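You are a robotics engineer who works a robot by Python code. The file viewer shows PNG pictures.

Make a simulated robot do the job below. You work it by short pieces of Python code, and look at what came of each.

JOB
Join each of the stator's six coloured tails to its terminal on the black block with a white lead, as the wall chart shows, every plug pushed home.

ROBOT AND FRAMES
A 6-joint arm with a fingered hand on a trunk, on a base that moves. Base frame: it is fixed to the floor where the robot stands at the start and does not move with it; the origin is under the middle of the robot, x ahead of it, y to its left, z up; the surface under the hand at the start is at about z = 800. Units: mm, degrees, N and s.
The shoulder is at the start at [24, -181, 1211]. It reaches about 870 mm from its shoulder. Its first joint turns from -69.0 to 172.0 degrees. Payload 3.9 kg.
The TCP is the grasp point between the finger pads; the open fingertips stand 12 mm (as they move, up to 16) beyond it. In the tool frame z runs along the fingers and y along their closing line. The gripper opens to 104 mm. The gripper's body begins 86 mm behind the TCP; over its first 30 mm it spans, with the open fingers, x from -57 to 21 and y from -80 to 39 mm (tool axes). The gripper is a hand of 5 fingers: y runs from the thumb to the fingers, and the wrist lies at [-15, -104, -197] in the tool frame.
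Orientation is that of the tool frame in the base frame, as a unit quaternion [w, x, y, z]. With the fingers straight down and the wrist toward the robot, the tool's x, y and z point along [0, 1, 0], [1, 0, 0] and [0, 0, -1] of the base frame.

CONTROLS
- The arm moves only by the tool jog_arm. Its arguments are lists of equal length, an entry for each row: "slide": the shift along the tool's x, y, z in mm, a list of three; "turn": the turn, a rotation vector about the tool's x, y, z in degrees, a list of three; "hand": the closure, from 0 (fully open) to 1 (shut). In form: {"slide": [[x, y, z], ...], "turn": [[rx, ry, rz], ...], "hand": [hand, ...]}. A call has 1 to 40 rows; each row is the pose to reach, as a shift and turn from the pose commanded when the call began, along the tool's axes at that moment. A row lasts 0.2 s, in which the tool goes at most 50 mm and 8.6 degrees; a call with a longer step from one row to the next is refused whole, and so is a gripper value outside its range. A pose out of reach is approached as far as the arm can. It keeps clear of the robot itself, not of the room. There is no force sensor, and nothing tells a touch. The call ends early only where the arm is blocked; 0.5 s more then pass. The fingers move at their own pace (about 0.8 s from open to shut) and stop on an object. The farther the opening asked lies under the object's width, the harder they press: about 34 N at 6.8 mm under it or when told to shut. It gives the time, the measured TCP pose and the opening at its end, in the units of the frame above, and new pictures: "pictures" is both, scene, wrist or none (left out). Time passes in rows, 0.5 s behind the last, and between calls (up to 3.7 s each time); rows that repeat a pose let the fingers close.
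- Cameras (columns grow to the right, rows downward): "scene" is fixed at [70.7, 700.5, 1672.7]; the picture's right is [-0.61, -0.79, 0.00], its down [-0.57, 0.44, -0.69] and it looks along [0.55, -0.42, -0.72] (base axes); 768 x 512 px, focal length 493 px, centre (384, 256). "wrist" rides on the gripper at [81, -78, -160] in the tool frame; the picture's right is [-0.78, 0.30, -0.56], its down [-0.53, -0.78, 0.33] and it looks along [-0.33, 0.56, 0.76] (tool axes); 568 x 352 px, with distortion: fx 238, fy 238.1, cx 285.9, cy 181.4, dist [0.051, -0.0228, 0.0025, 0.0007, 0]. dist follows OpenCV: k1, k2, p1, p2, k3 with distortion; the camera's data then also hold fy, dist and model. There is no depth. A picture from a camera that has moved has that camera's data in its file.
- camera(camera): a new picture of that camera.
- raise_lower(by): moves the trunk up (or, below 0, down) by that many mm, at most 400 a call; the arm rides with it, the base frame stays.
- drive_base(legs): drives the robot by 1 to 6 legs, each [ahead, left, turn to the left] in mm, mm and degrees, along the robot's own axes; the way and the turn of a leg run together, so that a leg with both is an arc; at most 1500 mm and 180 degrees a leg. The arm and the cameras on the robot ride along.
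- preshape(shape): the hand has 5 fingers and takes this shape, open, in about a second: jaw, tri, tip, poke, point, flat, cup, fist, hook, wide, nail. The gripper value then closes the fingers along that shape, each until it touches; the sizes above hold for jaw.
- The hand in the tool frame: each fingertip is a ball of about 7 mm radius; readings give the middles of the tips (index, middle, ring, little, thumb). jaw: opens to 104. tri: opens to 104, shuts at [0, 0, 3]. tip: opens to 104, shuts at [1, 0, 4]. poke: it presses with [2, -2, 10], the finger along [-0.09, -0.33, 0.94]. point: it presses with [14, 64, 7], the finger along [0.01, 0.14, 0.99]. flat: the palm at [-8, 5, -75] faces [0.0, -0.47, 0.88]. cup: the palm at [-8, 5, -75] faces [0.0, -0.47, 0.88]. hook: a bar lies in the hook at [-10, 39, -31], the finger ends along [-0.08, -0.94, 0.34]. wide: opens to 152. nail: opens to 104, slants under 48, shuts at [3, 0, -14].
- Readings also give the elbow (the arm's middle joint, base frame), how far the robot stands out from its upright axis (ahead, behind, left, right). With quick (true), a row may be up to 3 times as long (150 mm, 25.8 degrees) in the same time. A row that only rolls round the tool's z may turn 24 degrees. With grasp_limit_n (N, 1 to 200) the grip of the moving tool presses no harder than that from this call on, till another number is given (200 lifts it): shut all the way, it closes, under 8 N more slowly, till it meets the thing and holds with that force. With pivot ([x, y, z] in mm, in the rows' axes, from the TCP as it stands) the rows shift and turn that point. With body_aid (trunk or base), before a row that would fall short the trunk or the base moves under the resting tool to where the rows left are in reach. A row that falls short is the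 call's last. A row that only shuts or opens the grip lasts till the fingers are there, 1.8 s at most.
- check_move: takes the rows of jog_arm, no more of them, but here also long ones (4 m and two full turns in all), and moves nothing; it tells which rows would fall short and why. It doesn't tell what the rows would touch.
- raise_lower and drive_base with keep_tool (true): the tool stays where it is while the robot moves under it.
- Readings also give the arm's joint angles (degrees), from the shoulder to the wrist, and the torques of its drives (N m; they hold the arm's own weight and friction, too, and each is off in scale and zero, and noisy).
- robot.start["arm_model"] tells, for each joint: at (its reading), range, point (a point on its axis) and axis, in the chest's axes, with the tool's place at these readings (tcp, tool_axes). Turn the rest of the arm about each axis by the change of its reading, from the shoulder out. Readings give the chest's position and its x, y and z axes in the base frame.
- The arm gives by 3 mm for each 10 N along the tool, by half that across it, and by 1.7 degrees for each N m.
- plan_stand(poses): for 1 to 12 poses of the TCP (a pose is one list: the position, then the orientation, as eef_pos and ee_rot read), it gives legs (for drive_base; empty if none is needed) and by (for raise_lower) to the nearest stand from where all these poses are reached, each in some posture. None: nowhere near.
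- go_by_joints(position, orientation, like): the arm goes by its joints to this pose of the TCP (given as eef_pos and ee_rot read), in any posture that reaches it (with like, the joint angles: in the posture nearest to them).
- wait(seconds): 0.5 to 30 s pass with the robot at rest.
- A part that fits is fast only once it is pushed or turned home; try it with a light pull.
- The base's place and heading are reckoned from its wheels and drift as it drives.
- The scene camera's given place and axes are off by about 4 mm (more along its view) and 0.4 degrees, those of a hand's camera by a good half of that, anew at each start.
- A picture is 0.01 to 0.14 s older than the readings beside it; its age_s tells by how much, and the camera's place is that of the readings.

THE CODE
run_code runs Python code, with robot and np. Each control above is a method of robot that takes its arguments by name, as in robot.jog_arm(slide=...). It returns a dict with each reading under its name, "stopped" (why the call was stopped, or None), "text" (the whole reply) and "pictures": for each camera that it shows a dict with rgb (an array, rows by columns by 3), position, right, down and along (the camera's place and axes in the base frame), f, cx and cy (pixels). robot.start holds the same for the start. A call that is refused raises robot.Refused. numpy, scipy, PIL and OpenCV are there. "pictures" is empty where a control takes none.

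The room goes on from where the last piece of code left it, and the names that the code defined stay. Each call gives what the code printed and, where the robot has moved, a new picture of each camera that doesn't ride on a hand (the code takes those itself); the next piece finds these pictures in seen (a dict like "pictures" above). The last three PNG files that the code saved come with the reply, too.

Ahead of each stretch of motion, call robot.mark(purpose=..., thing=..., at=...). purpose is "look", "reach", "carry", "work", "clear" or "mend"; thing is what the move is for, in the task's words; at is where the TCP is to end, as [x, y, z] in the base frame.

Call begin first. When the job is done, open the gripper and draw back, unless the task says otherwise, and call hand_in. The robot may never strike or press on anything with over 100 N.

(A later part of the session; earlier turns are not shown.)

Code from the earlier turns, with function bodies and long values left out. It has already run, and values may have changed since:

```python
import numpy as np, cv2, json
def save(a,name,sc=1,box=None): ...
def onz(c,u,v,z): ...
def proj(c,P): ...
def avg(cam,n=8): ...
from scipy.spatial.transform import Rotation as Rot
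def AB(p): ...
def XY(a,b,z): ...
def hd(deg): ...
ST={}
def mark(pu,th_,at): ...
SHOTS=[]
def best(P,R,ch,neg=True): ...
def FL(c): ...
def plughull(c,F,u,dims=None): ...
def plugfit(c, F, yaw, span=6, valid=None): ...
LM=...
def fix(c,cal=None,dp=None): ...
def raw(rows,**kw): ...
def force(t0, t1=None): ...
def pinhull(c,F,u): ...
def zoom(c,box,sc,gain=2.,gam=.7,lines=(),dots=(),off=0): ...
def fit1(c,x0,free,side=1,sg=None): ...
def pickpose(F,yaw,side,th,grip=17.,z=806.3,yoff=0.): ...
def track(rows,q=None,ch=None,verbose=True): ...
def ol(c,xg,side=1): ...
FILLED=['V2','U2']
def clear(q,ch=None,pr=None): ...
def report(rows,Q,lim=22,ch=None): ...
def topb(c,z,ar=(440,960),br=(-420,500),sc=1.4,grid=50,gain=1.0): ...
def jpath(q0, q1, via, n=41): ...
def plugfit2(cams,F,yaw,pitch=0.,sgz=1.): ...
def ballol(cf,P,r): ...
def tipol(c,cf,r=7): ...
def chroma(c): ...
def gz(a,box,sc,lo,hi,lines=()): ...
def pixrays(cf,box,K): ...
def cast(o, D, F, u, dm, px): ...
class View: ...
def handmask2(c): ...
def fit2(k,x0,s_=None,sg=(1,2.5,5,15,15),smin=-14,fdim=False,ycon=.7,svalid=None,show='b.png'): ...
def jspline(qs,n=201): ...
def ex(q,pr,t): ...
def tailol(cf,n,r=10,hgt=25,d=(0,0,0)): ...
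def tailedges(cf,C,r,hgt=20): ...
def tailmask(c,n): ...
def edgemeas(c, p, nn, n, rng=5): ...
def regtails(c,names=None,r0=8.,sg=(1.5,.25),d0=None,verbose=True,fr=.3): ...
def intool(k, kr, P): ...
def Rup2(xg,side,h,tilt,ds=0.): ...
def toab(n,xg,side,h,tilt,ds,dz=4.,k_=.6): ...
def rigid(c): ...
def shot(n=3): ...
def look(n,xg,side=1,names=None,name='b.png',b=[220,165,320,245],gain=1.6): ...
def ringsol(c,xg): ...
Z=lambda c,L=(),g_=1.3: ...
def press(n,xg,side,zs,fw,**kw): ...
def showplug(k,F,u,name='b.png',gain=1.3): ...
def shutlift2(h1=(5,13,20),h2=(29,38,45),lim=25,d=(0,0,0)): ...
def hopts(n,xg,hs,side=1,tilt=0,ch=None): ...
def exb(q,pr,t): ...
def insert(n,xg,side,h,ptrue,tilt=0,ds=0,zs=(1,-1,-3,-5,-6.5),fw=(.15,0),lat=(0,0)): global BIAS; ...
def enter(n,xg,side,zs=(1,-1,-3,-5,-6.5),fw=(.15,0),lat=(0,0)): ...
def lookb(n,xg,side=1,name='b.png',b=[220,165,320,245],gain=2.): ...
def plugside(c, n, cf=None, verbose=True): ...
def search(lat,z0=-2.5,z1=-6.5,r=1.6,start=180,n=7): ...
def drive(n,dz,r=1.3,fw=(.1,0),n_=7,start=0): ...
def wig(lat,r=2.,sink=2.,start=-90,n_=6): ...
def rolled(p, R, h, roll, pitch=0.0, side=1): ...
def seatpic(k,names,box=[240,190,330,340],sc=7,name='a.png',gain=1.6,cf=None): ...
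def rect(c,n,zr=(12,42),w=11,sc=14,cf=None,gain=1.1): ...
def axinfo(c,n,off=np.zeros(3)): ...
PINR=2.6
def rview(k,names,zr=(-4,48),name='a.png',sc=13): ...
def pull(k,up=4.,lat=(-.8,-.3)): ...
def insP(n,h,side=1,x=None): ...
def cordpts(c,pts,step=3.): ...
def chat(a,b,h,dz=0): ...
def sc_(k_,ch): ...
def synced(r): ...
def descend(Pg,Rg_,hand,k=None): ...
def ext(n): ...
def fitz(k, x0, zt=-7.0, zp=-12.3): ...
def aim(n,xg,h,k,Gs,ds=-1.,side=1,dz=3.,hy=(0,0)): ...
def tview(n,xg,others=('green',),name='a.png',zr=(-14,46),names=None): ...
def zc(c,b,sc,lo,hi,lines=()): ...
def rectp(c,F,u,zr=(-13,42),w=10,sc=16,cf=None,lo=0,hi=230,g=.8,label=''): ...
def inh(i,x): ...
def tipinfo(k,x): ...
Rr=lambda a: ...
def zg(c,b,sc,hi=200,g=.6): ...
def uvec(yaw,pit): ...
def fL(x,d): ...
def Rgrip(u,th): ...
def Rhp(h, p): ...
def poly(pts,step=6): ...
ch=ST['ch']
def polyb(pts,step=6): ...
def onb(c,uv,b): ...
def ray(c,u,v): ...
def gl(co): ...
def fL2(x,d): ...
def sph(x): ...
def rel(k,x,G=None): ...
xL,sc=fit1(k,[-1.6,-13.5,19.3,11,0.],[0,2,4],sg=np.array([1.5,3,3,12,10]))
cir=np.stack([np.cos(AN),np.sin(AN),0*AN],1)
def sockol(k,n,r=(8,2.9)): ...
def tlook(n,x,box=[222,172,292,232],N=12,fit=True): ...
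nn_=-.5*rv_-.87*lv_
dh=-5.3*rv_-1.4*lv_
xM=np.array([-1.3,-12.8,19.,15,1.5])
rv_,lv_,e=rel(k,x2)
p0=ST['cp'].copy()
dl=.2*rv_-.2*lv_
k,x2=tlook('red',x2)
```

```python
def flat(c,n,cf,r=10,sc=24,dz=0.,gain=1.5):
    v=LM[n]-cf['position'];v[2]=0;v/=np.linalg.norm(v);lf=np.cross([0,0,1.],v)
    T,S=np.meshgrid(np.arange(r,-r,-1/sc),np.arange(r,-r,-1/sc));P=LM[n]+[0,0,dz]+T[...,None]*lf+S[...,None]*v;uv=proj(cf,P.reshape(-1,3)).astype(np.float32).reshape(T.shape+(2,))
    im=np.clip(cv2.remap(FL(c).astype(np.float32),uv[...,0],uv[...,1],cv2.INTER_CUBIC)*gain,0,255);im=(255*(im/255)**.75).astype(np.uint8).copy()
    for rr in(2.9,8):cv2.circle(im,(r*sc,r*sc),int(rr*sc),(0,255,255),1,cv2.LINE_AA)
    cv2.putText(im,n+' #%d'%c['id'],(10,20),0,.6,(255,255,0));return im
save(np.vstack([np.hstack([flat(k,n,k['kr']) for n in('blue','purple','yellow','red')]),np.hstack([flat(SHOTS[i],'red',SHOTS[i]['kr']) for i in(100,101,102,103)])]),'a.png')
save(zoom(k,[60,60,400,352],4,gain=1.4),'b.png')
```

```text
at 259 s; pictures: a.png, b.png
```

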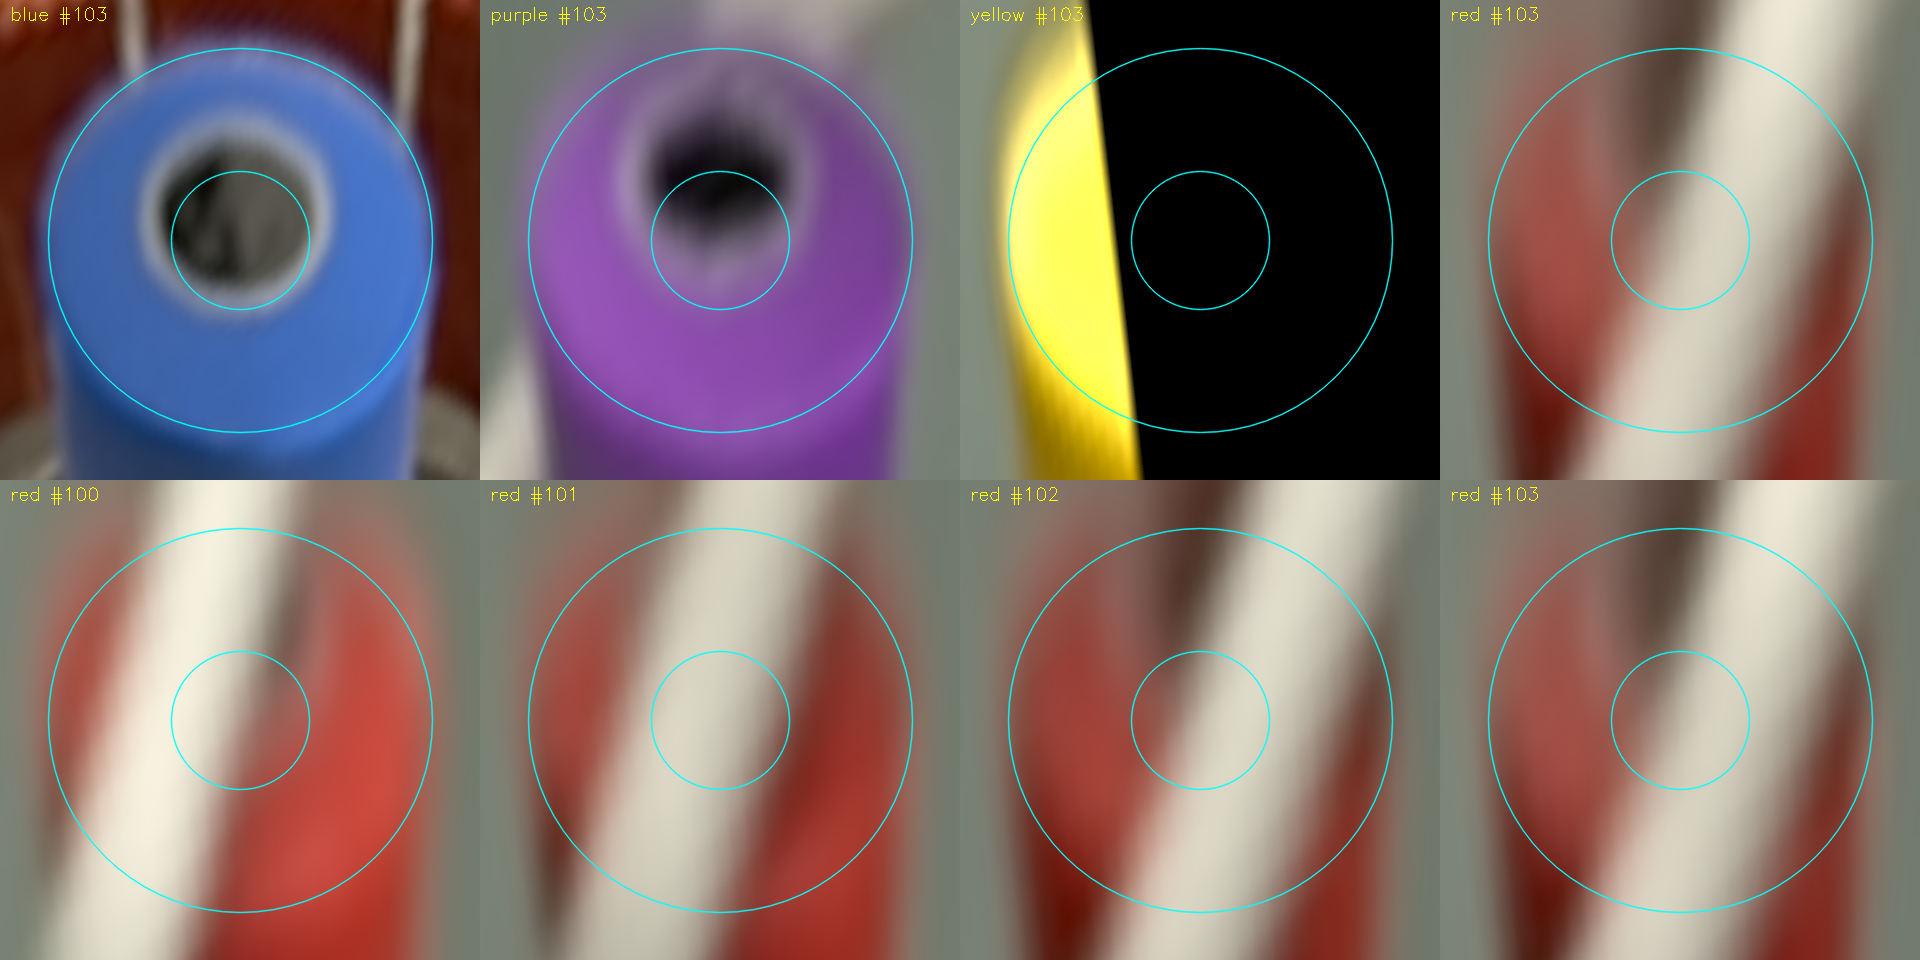

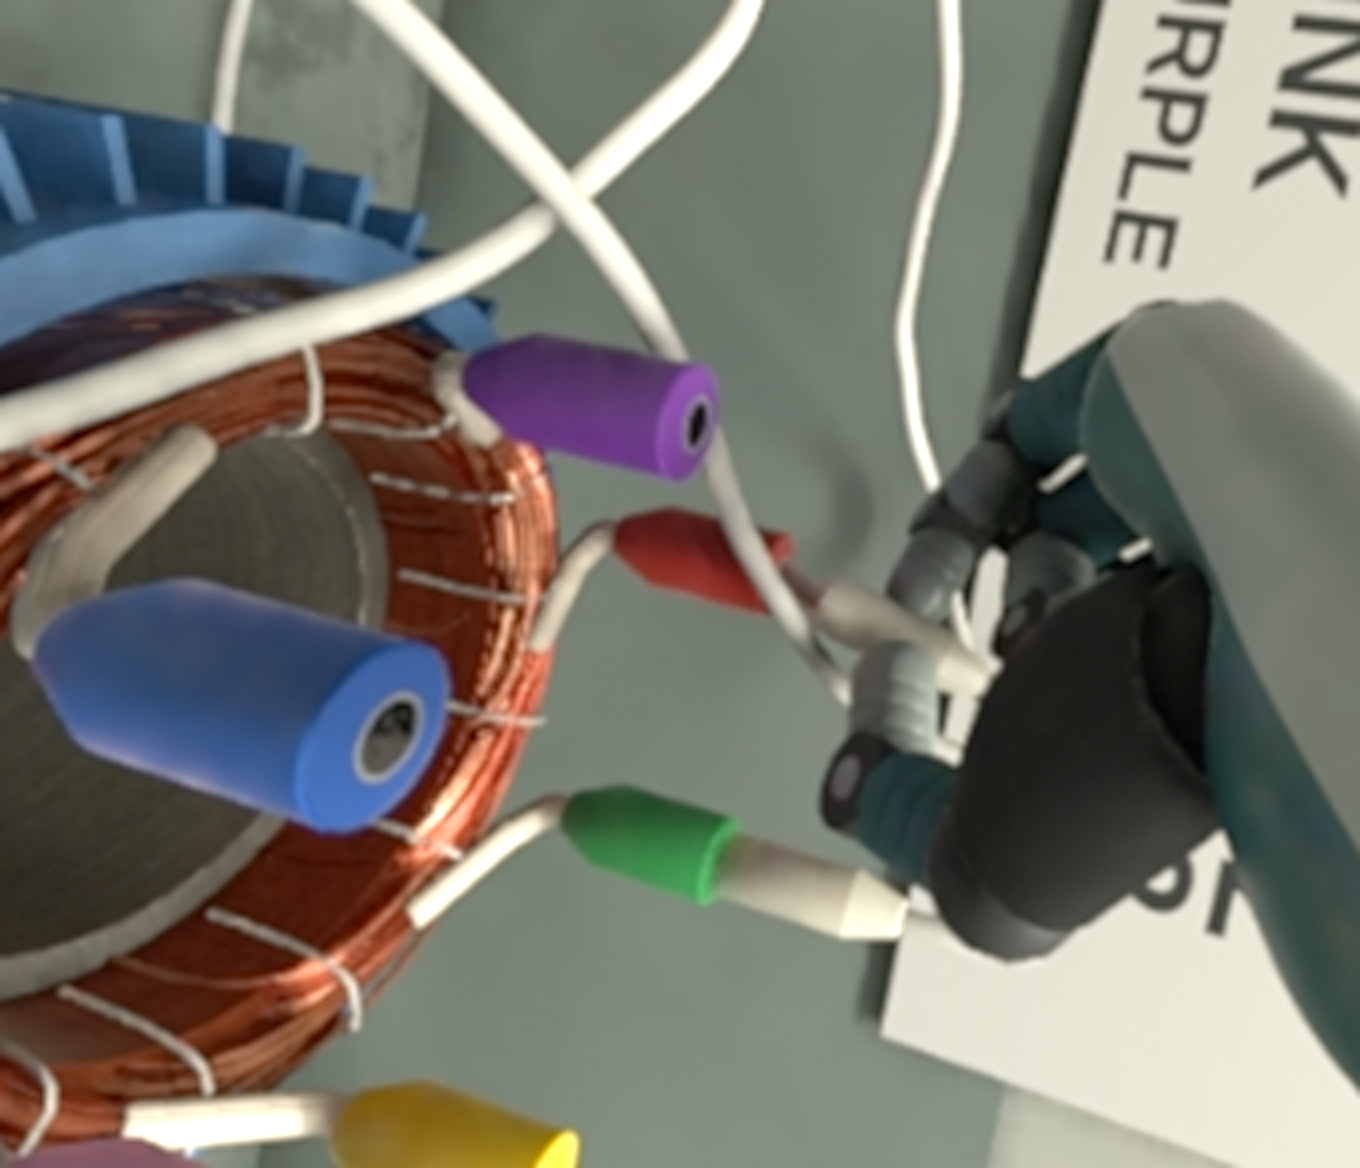

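```python
ZR=1.1
def rel(k,x,G=None):
    G=(k['Gs'] if G is None else G)+[0,0,ZR]
    w=k['p']+k['R']@sph(x);r_=G-fix(k)['position'];slope=-r_[2]/np.hypot(*r_[:2]);r_[2]=0;r_/=np.linalg.norm(r_);l_=np.cross([0,0,1.],r_);e=w-G
    c0=fix(k)['position'];d=w-c0;wc=c0+d*(G[2]+PINR-c0[2])/d[2]
    print('tip-lip ray,left,z',np.round([e@r_,e@l_,e[2]-PINR],1),'slope',round(slope,2),'| if on the lip: ray',round((wc-G)@r_,1),'left',round((wc-G)@l_,1));return r_,l_,np.array([e@r_,e@l_,e[2]-PINR])
def sockol(k,n,r=(4.1,3.1)):return [proj(k['kr'],LM[n]+[0,0,ZR]+r_*cir) for r_ in r]+[proj(k['kr'],LM[n]+8.2*cir)]
rv_,lv_,e=rel(k,x2);p0=ST['cp'].copy();dl=2.1*rv_+.1*lv_
raw([(p0+[0,0,3],None,1.),(p0+dl*.5+[0,0,4.5],None,1.),(p0+dl+[0,0,4],None,1.),(p0+dl+[0,0,2],None,1.),(p0+dl+[0,0,0],None,1.),(p0+dl+[0,0,-1.2],None,1.)]);print(force(ST['t0']))
xM=np.array([-1.2,-13.2,19.,12,2.5]);k,x2=tlook('red',xM)
```

```text
tip-lip ray,left,z [-0.2 -0.1 -0.5] slope 0.32 | if on the lip: ray -1.9 left -0.1
t 259.8 stopped None pos [809.8, 309.0, 1004.2] AB [ 858.8  117.4 1004.2] gap 4.4 tips [4.2, 7.8, -13.4] [3.2, -11.6, -14.9] 
  q [21.1, 34.2, 0.0, 99.2, -6.5, -72.5, -20.5] tq [7.71, 8.2, 0.36, 4.13, -0.06, 0.56, 0.15] chest [69.3, 120.2, 1237.4]
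  miss [-1.7  1.4  4.4] [0.1 0.  0. ]
[-2.1 -0.9  5.6]
# 104 axis at x=3 [  3.   -0.2 -27.4] tips [4.2, 7.8, -13.4] [3.2, -11.6, -14.9] pinch h 34.4 rigid-cmd [-1.3  0.7  3.6]
[ -1.3 -13.2  18.5  12.    2.9]
tip-lip ray,left,z [ 0.1  0.2 -0.9] slope 0.32 | if on the lip: ray -2.9 left 0.2
at 260 s; pictures: scene, a.png, b.png
```

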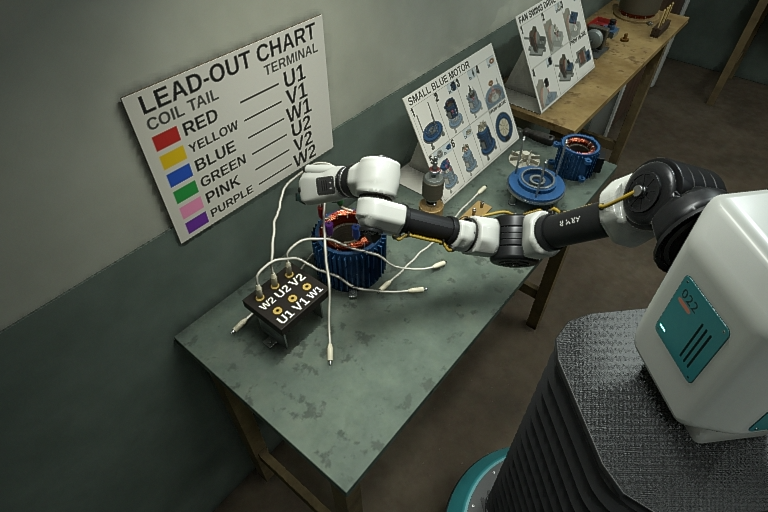

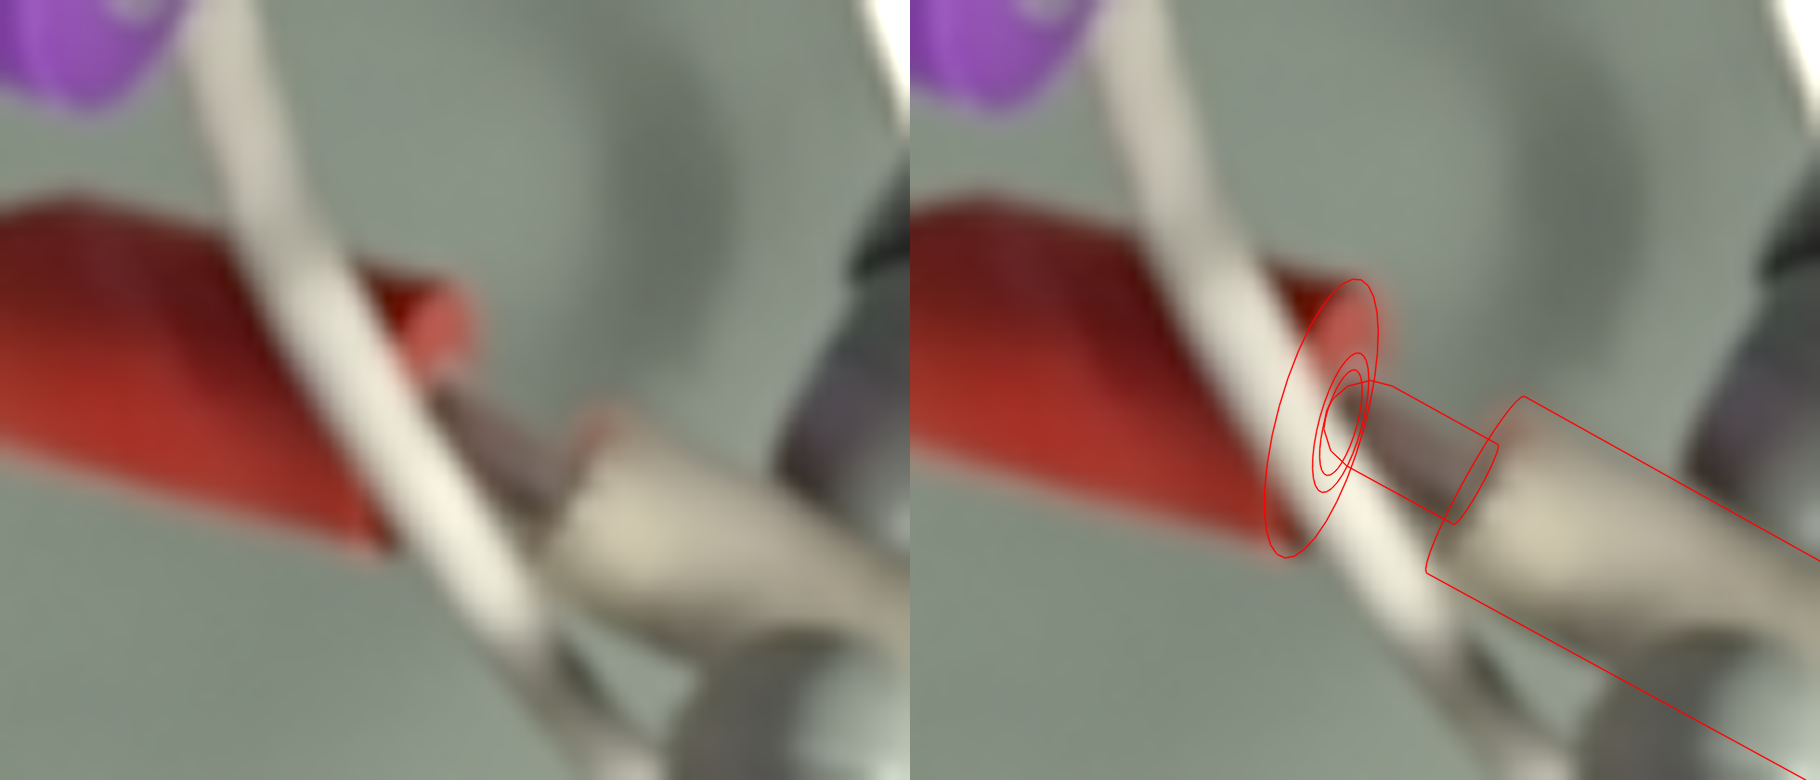

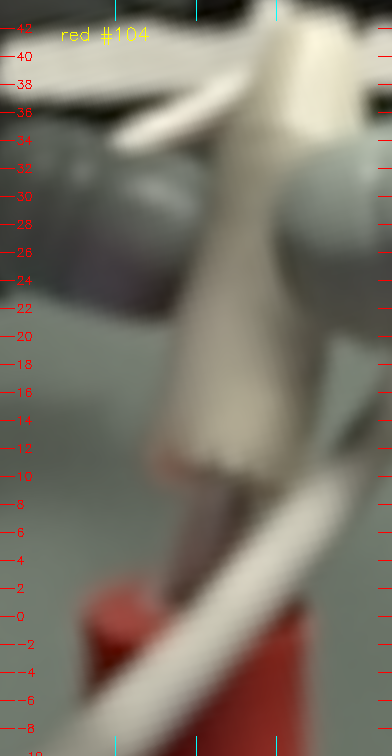

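```python
def swing(x,R1,sink,n_,lat=(0,0,0),**kw):
    c_=sph(x);R0=ST['cR'].copy();T=ST['cp']+R0@c_;rvv=Rot.from_matrix(R1@R0.T).as_rotvec();rows=[]
    for i in range(1,n_+1):
        t=i/n_;t=.5*t+.5*(.5-.5*np.cos(np.pi*t));R=Rot.from_rotvec(rvv*t).as_matrix()@R0;rows.append((T+[0,0,-sink*t]+np.array(lat)*t-R@c_,R,1.))
    Q,ok=track(rows);report(rows,Q,lim=14);assert ok
    raw(rows,**kw)
swing(x2,Rhp(-40,25),1.5,6);print(force(ST['t0']))
k,x2=tlook('red',x2)
```

```text
rows 6 err 0 maxstep 3.5 margin 44.0 body 34.0 5 min|q6| 64.0 minq4 96.0 end [ 18.6  28.2  96.2 -23.8 -64.  -22.5]
  near: {'plug green': (13, 'tIP', 0)}
t 261.4 stopped None pos [806.8, 311.6, 1006.7] AB [ 856.4  120.6 1006.7] gap 4.5 tips [4.2, 7.8, -13.4] [1.8, -11.8, -14.4] 
  q [18.5, 28.6, 0.0, 97.5, -23.2, -64.8, -22.8] tq [7.15, 7.01, 0.64, 3.65, 0.02, 0.18, 0.18] chest [68.8, 120.6, 1237.4]
  miss [-0.7  2.   3.5] [0.2 0.1 0.1]
[ 0.6 -0.3  6. ]
# 105 axis at x=3 [  3.   -0.4 -19.6] tips [4.2, 7.8, -13.4] [1.8, -11.8, -14.4] pinch h 28.7 rigid-cmd [-0.3  1.9  3.4]
[ -1.2 -13.2  18.3  12.    0.7]
tip-lip ray,left,z [-0.1 -0.4 -2.3] slope 0.1 | if on the lip: ray -23.8 left -0.3
at 261 s; pictures: scene, a.png, b.png
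```

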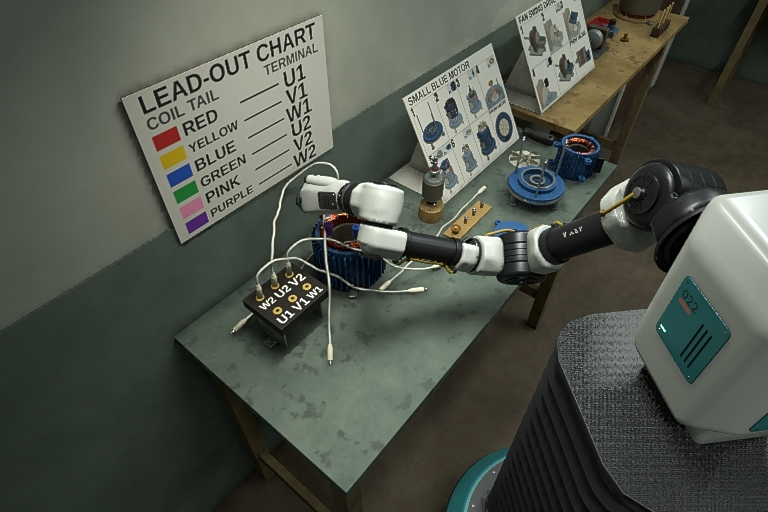

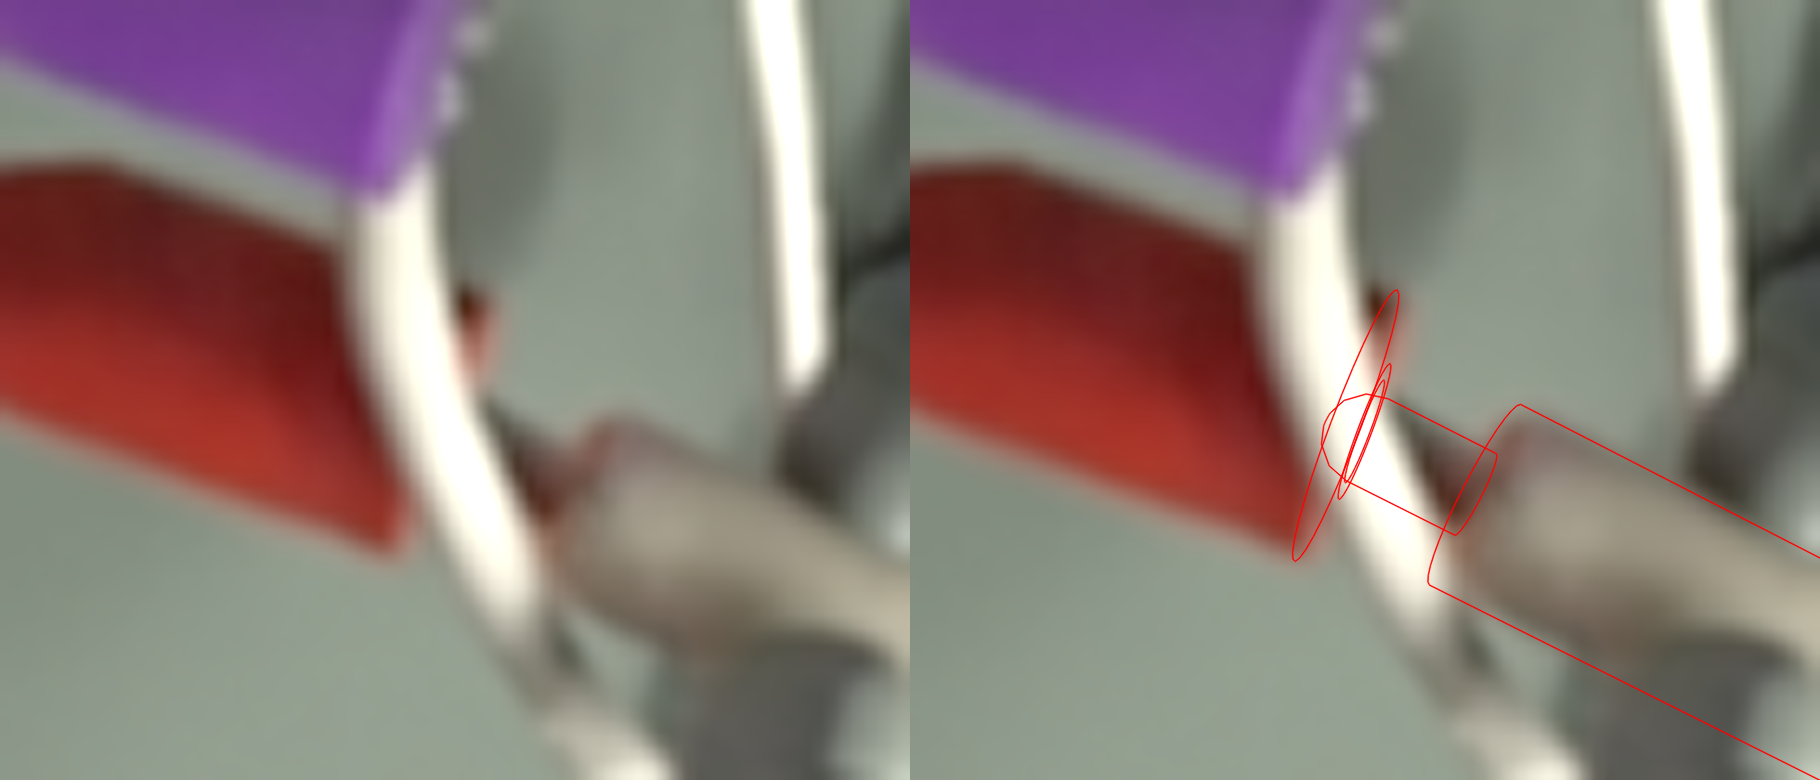

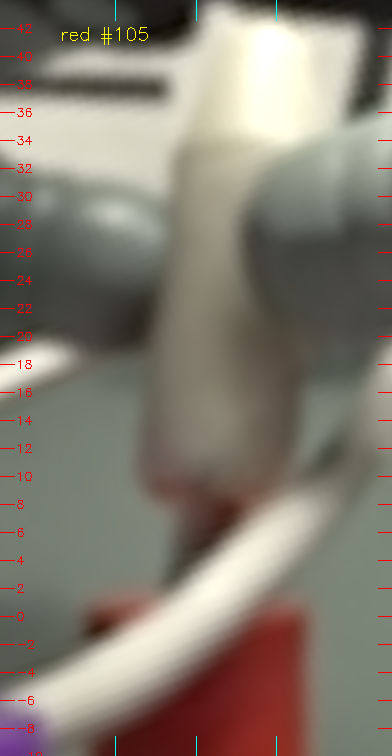

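```python
swing(x2,Rhp(-40,12.5),3.,6);print(force(ST['t0']))
k,x2=tlook('red',x2)
s5=avg('scene',10);save(zoom(s5,[280,150,380,260],10,gain=1.1),'c.png')
```

```text
rows 6 err 0 maxstep 3.6 margin 48.0 body 29.6 5 min|q6| 55.0 minq4 92.0 end [ 15.7  24.7  92.1 -40.8 -55.3 -19.5]
  near: {'red': (12, 'itip', 5)}
t 262.9 stopped None pos [801.4, 312.6, 1009.6] AB [ 851.4  122.8 1009.6] gap 4.5 tips [4.2, 7.8, -13.4] [1.8, -11.8, -14.4] 
  q [15.7, 24.9, 0.0, 93.5, -40.0, -56.0, -20.4] tq [5.99, 7.25, 0.57, 3.24, 0.37, 0.04, 0.27] chest [68.3, 121.0, 1238.1]
  miss [-1.5  0.6  5.9] [ 0.1 -0.   0.3]
[1.1 0.3 7.5]
# 106 axis at x=3 [  3.   -0.7 -12.8] tips [4.2, 7.8, -13.4] [1.8, -11.8, -14.4] pinch h 23.8 rigid-cmd [-1.4  1.3  5.2]
[ -1.3 -13.2  17.3  12.    1.2]
tip-lip ray,left,z [-0.6  0.3 -4. ] slope -0.12 | if on the lip: ray 37.0 left 0.4
at 263 s; pictures: scene, a.png, b.png, c.png
```

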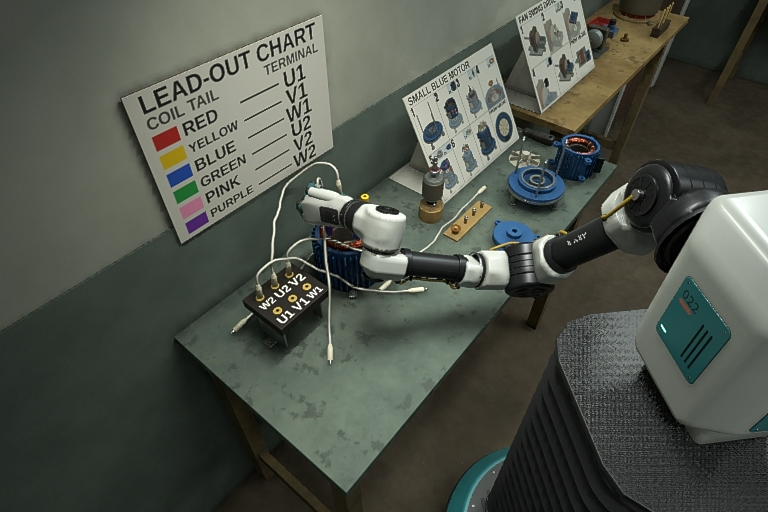

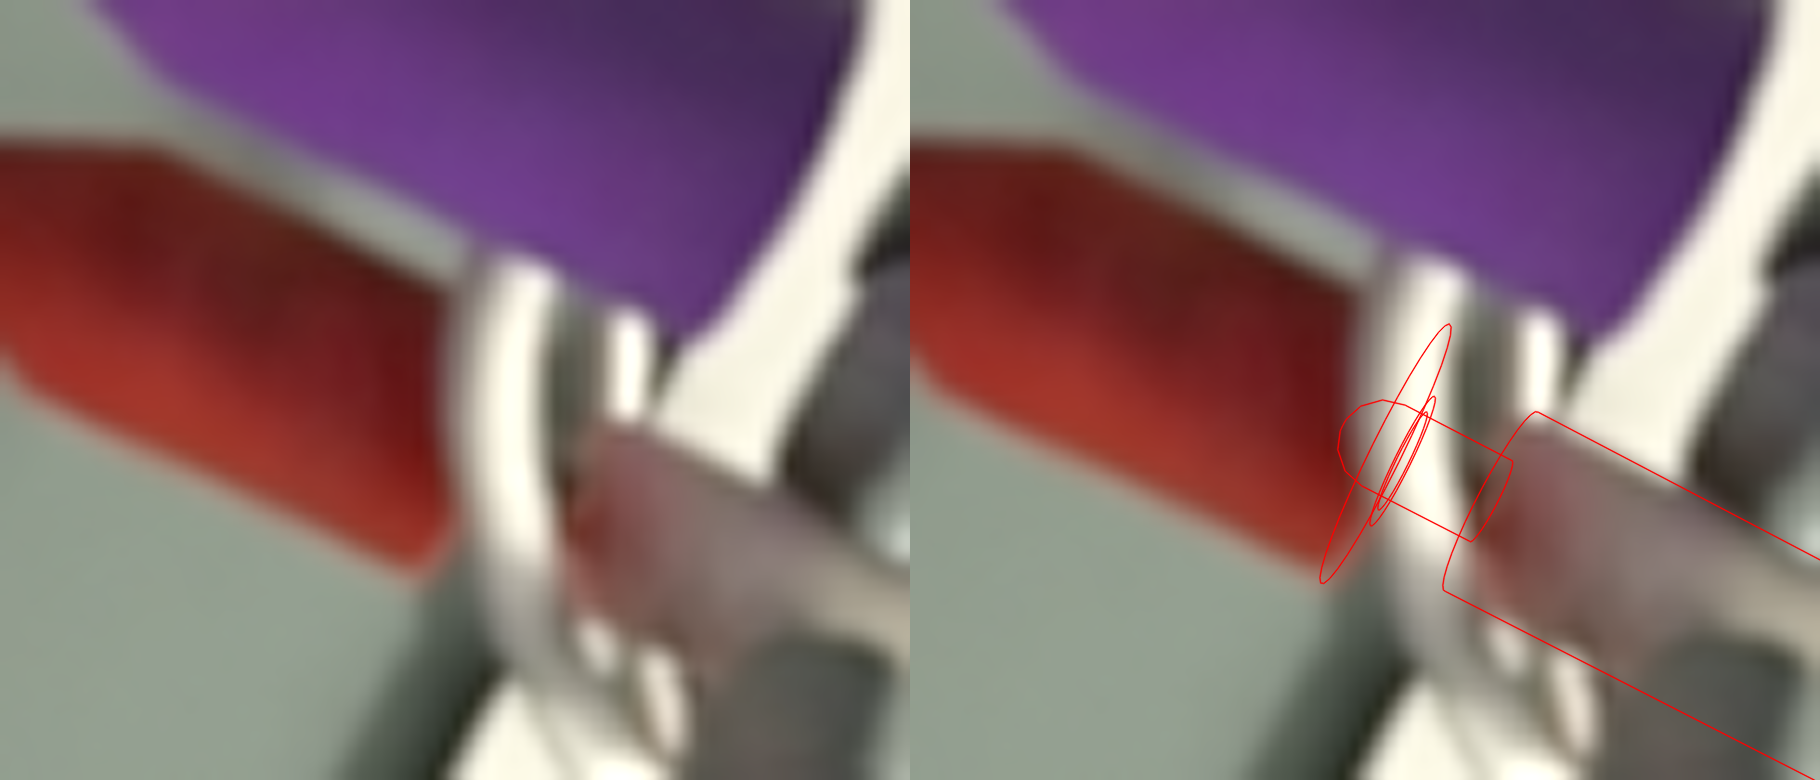

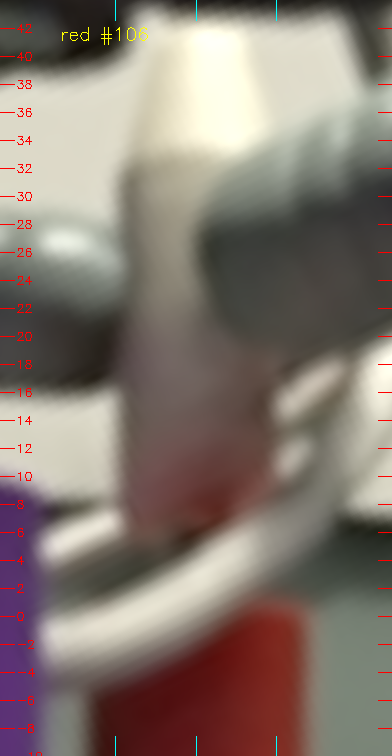

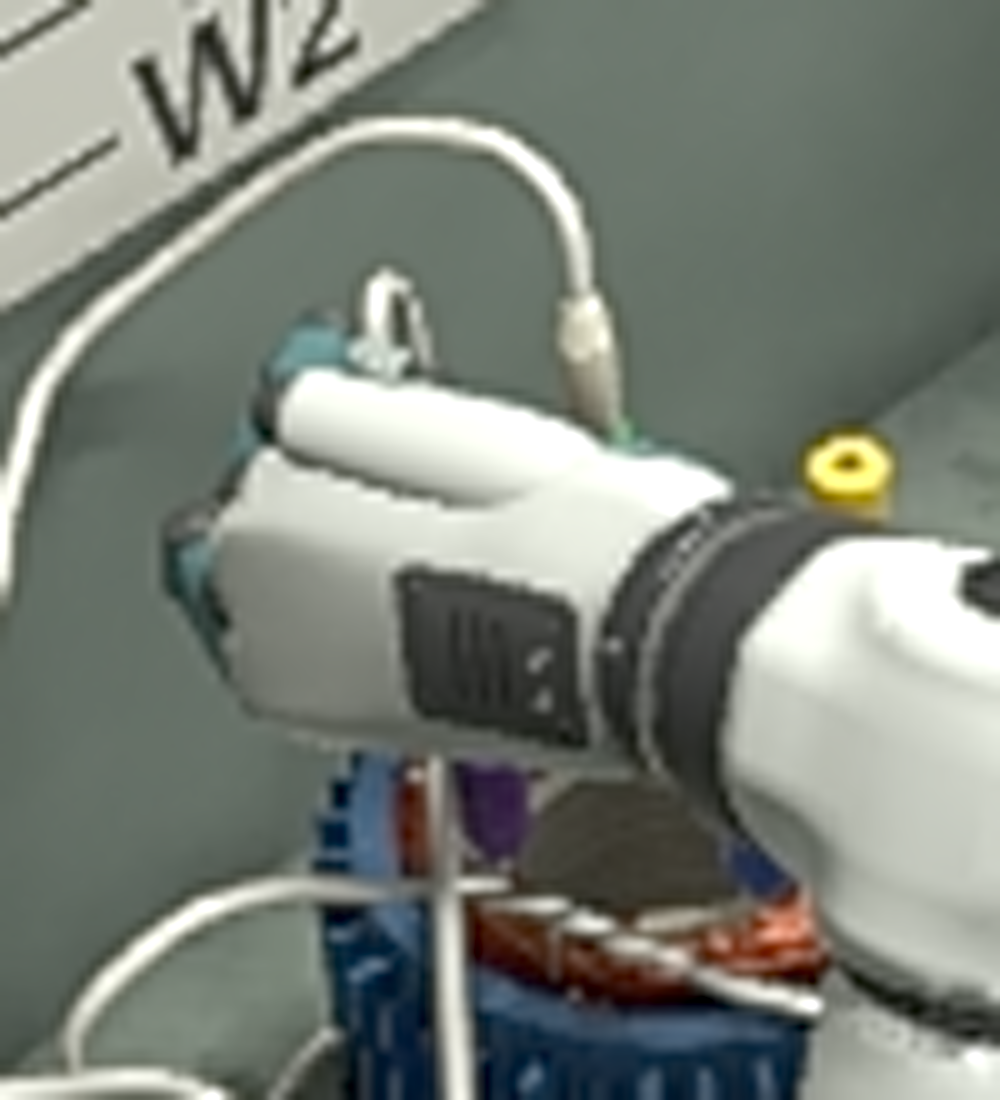

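```python
p0=ST['cp'].copy()
raw([(p0+[0,0,-z],None,1.) for z in(1,3,5.5,8)],grasp_limit_n=28);print(force(ST['t0']))
k,x2=tlook('red',x2)
```

```text
t 264.2 stopped None pos [800.5, 314.1, 1002.4] AB [ 850.9  124.5 1002.4] gap 3.5 tips [4.2, 7.8, -13.4] [1.2, -10.7, -15.9] 
  q [15.2, 24.6, 0.0, 92.8, -41.0, -55.1, -19.2] tq [5.01, 5.43, 0.84, 3.23, 0.84, -0.21, 0.24] chest [68.0, 120.8, 1238.1]
  miss [-2.4  2.1  6.7] [ 0.1 -0.3  0.5]
[ 5.2 -0.8  9.4]
# 107 axis at x=3 [  3.   -0.5 -11.9] tips [4.2, 7.8, -13.4] [1.2, -10.7, -15.9] pinch h 16.9 rigid-cmd [-2.8  2.6  6.8]
[ -0.8 -13.2  17.4  12.    1.2]
tip-lip ray,left,z [ -1.1   0.9 -10.9] slope -0.16 | if on the lip: ray 97.7 left 1.3
at 264 s; pictures: scene, a.png, b.png
```

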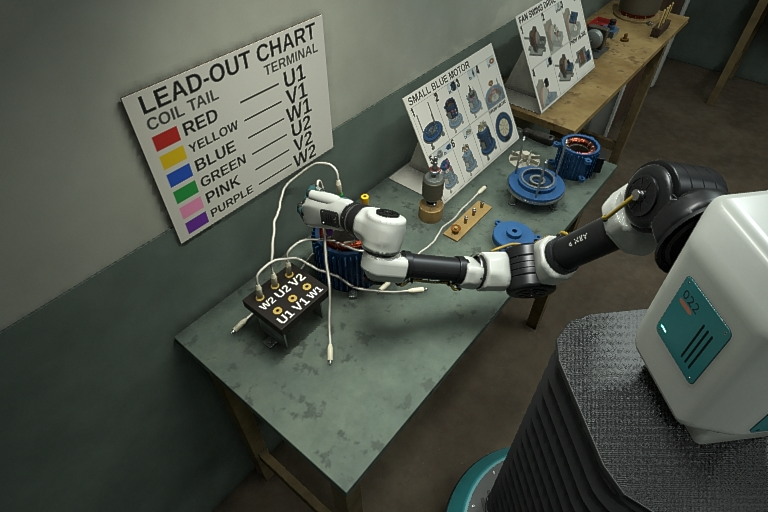

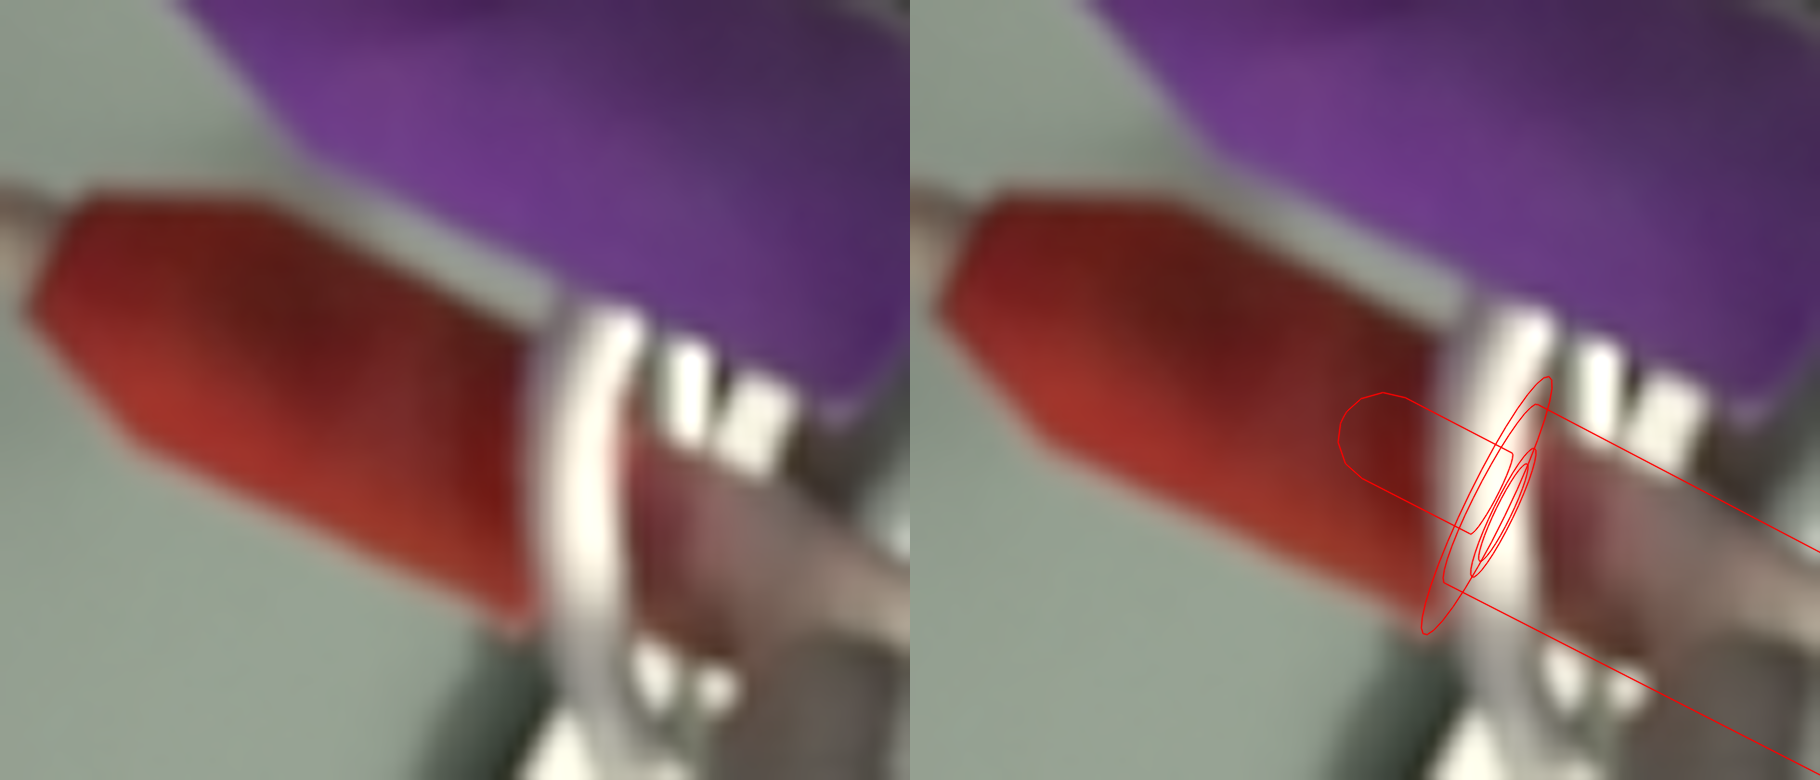

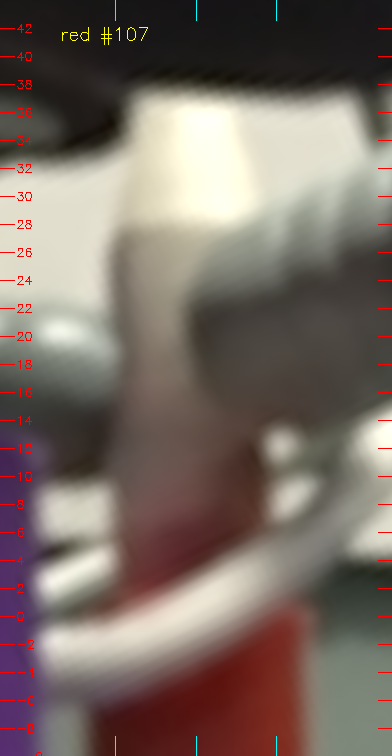

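```python
p0=ST['cp'].copy()
raw([(p0+[0,0,-z]+XY(.3,-.2,0)*z,None,1.) for z in(1.5,3.5)]);print(force(ST['t0']))
k,_=tlook('red',x2,fit=False,N=8);kA=k
pull(k,5.,lat=(1.2,-1.5))
kB,_=tlook('red',x2,fit=False,N=8)
save(np.hstack([rect(c,n,zr=(-6,42),w=12,sc=16,cf=c['kr'],gain=1.2) for c,n in((SHOTS[107],'red'),(kA,'red'),(kB,'red'),(kB,'green'))]),'b.png')
```

```text
t 264.7 stopped None pos [800.5, 314.1, 1002.0] AB [ 850.9  124.5 1002. ] gap 3.5 tips [4.2, 7.8, -13.4] [1.2, -10.7, -15.9] 
  q [15.2, 24.6, 0.0, 92.4, -41.4, -54.7, -18.8] tq [3.23, 5.66, 0.69, 1.09, 1.72, -0.52, 0.36] chest [67.1, 120.8, 1237.3]
  miss [-3.6  2.6  9.8] [ 0.3 -0.5  0.4]
[ 0.   0.6 13.6]
# 108 axis at x=3 [  3.   -0.5 -11.9] tips [4.2, 7.8, -13.4] [1.2, -10.7, -15.9] pinch h 16.3 rigid-cmd [-2.9  3.4  9.2]
tip-lip ray,left,z [ -1.1   0.9 -11.5] slope -0.16 | if on the lip: ray 100.0 left 1.4
t 265.8 stopped None pos [800.4, 314.2, 1004.6] AB [ 850.8  124.6 1004.6] gap 3.5 tips [4.2, 7.8, -13.4] [3.2, -11.1, -15.4] 
  q [15.4, 24.6, 0.0, 93.7, -40.0, -56.2, -20.7] tq [13.28, 10.15, 0.83, 8.6, -2.02, 1.51, -0.13] chest [69.9, 121.5, 1237.4]
  miss [-1.7  1.2 -1.8] [-0.2  0.2  0.3]
F [ 3.  -2.1 -5.2]
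# 109 axis at x=3 [  3.   -0.2 -12.3] tips [4.2, 7.8, -13.4] [3.2, -11.1, -15.4] pinch h 18.9 rigid-cmd [-1.2  1.  -2. ]
tip-lip ray,left,z [-1.1  0.3 -9.1] slope -0.14 | if on the lip: ray 88.7 left 0.4
at 266 s; pictures: scene, a.png, b.png
```

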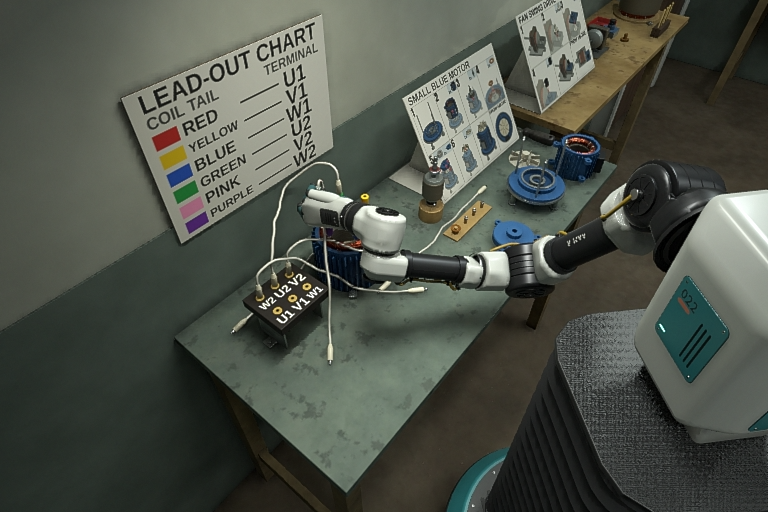

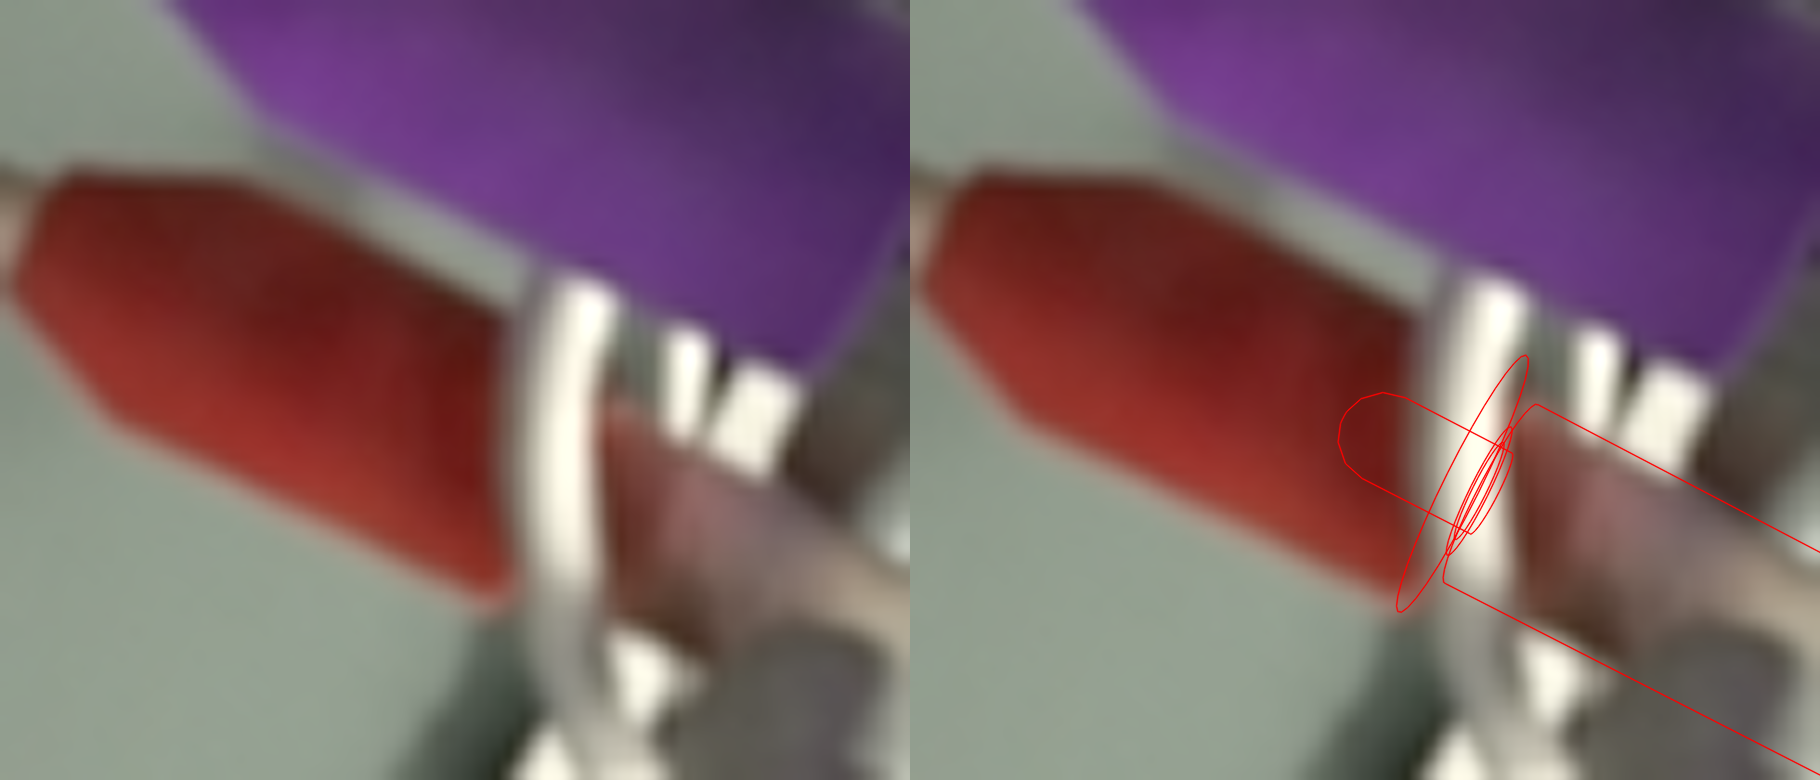

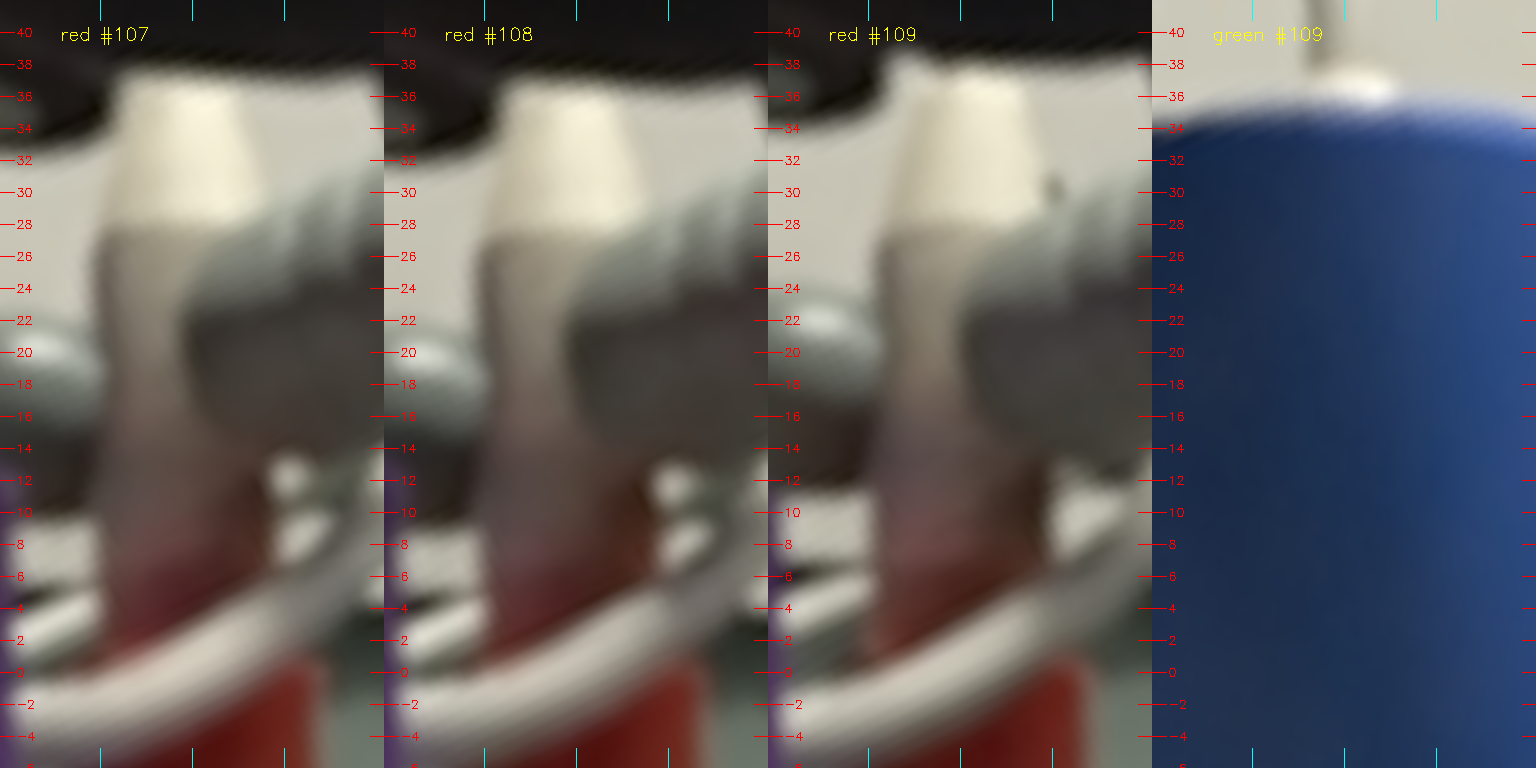

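```python
FILLED.append('red')
s5=avg('scene',16);sf=fix(s5)
F0=onz(sf,330,361,808);print(AB(F0))
F1,y1,sc=plugfit(sf,F0,140);print(AB(F1),y1,sc)
uv=proj(sf,F1)[0];b=[int(uv[0])-25,int(uv[1])-45,int(uv[0])+25,int(uv[1])+12]
save(np.hstack([zoom(s5,b,14,gain=1.2),zoom(s5,b,14,gain=1.2,lines=[plughull(sf,F1,hd(y1)),pinhull(sf,F1,hd(y1))])]),'a.png')
save(topb(sf,808,ar=(540,960),br=(-100,500),sc=2.4),'b.png')
for th in(10,15,20):
    P,R=pickpose(F1,y1,1,th,19);b_=best(P,R,ch);print(th,b_,{k_:(round(v[0]),v[1]) for k_,v in clear(b_[1],ch,(P,R)).items() if v[0]<30})
```

```text
[648.6 322.7 808. ]
[652.9 318.3 808. ] 134.1045882657046 103.751976
10 (27, array([ 13.8,  13.4,  95.7,  19.9, -69.6,   6.6])) {'bench': (-4, 'itip'), 'block': (-6, 'palm')}
15 (31, array([ 13.5,  16.2,  95.2,  26.9, -68.3,   8.1])) {'bench': (-4, 'itip'), 'block': (-9, 'palm')}
20 (34, array([ 13.2,  18.8,  94.4,  33.9, -66.6,   9.1])) {'bench': (-4, 'itip'), 'block': (-9, 'cMCP'), 'cord W2': (25, 'flange')}
at 266 s; pictures: a.png, b.png
```

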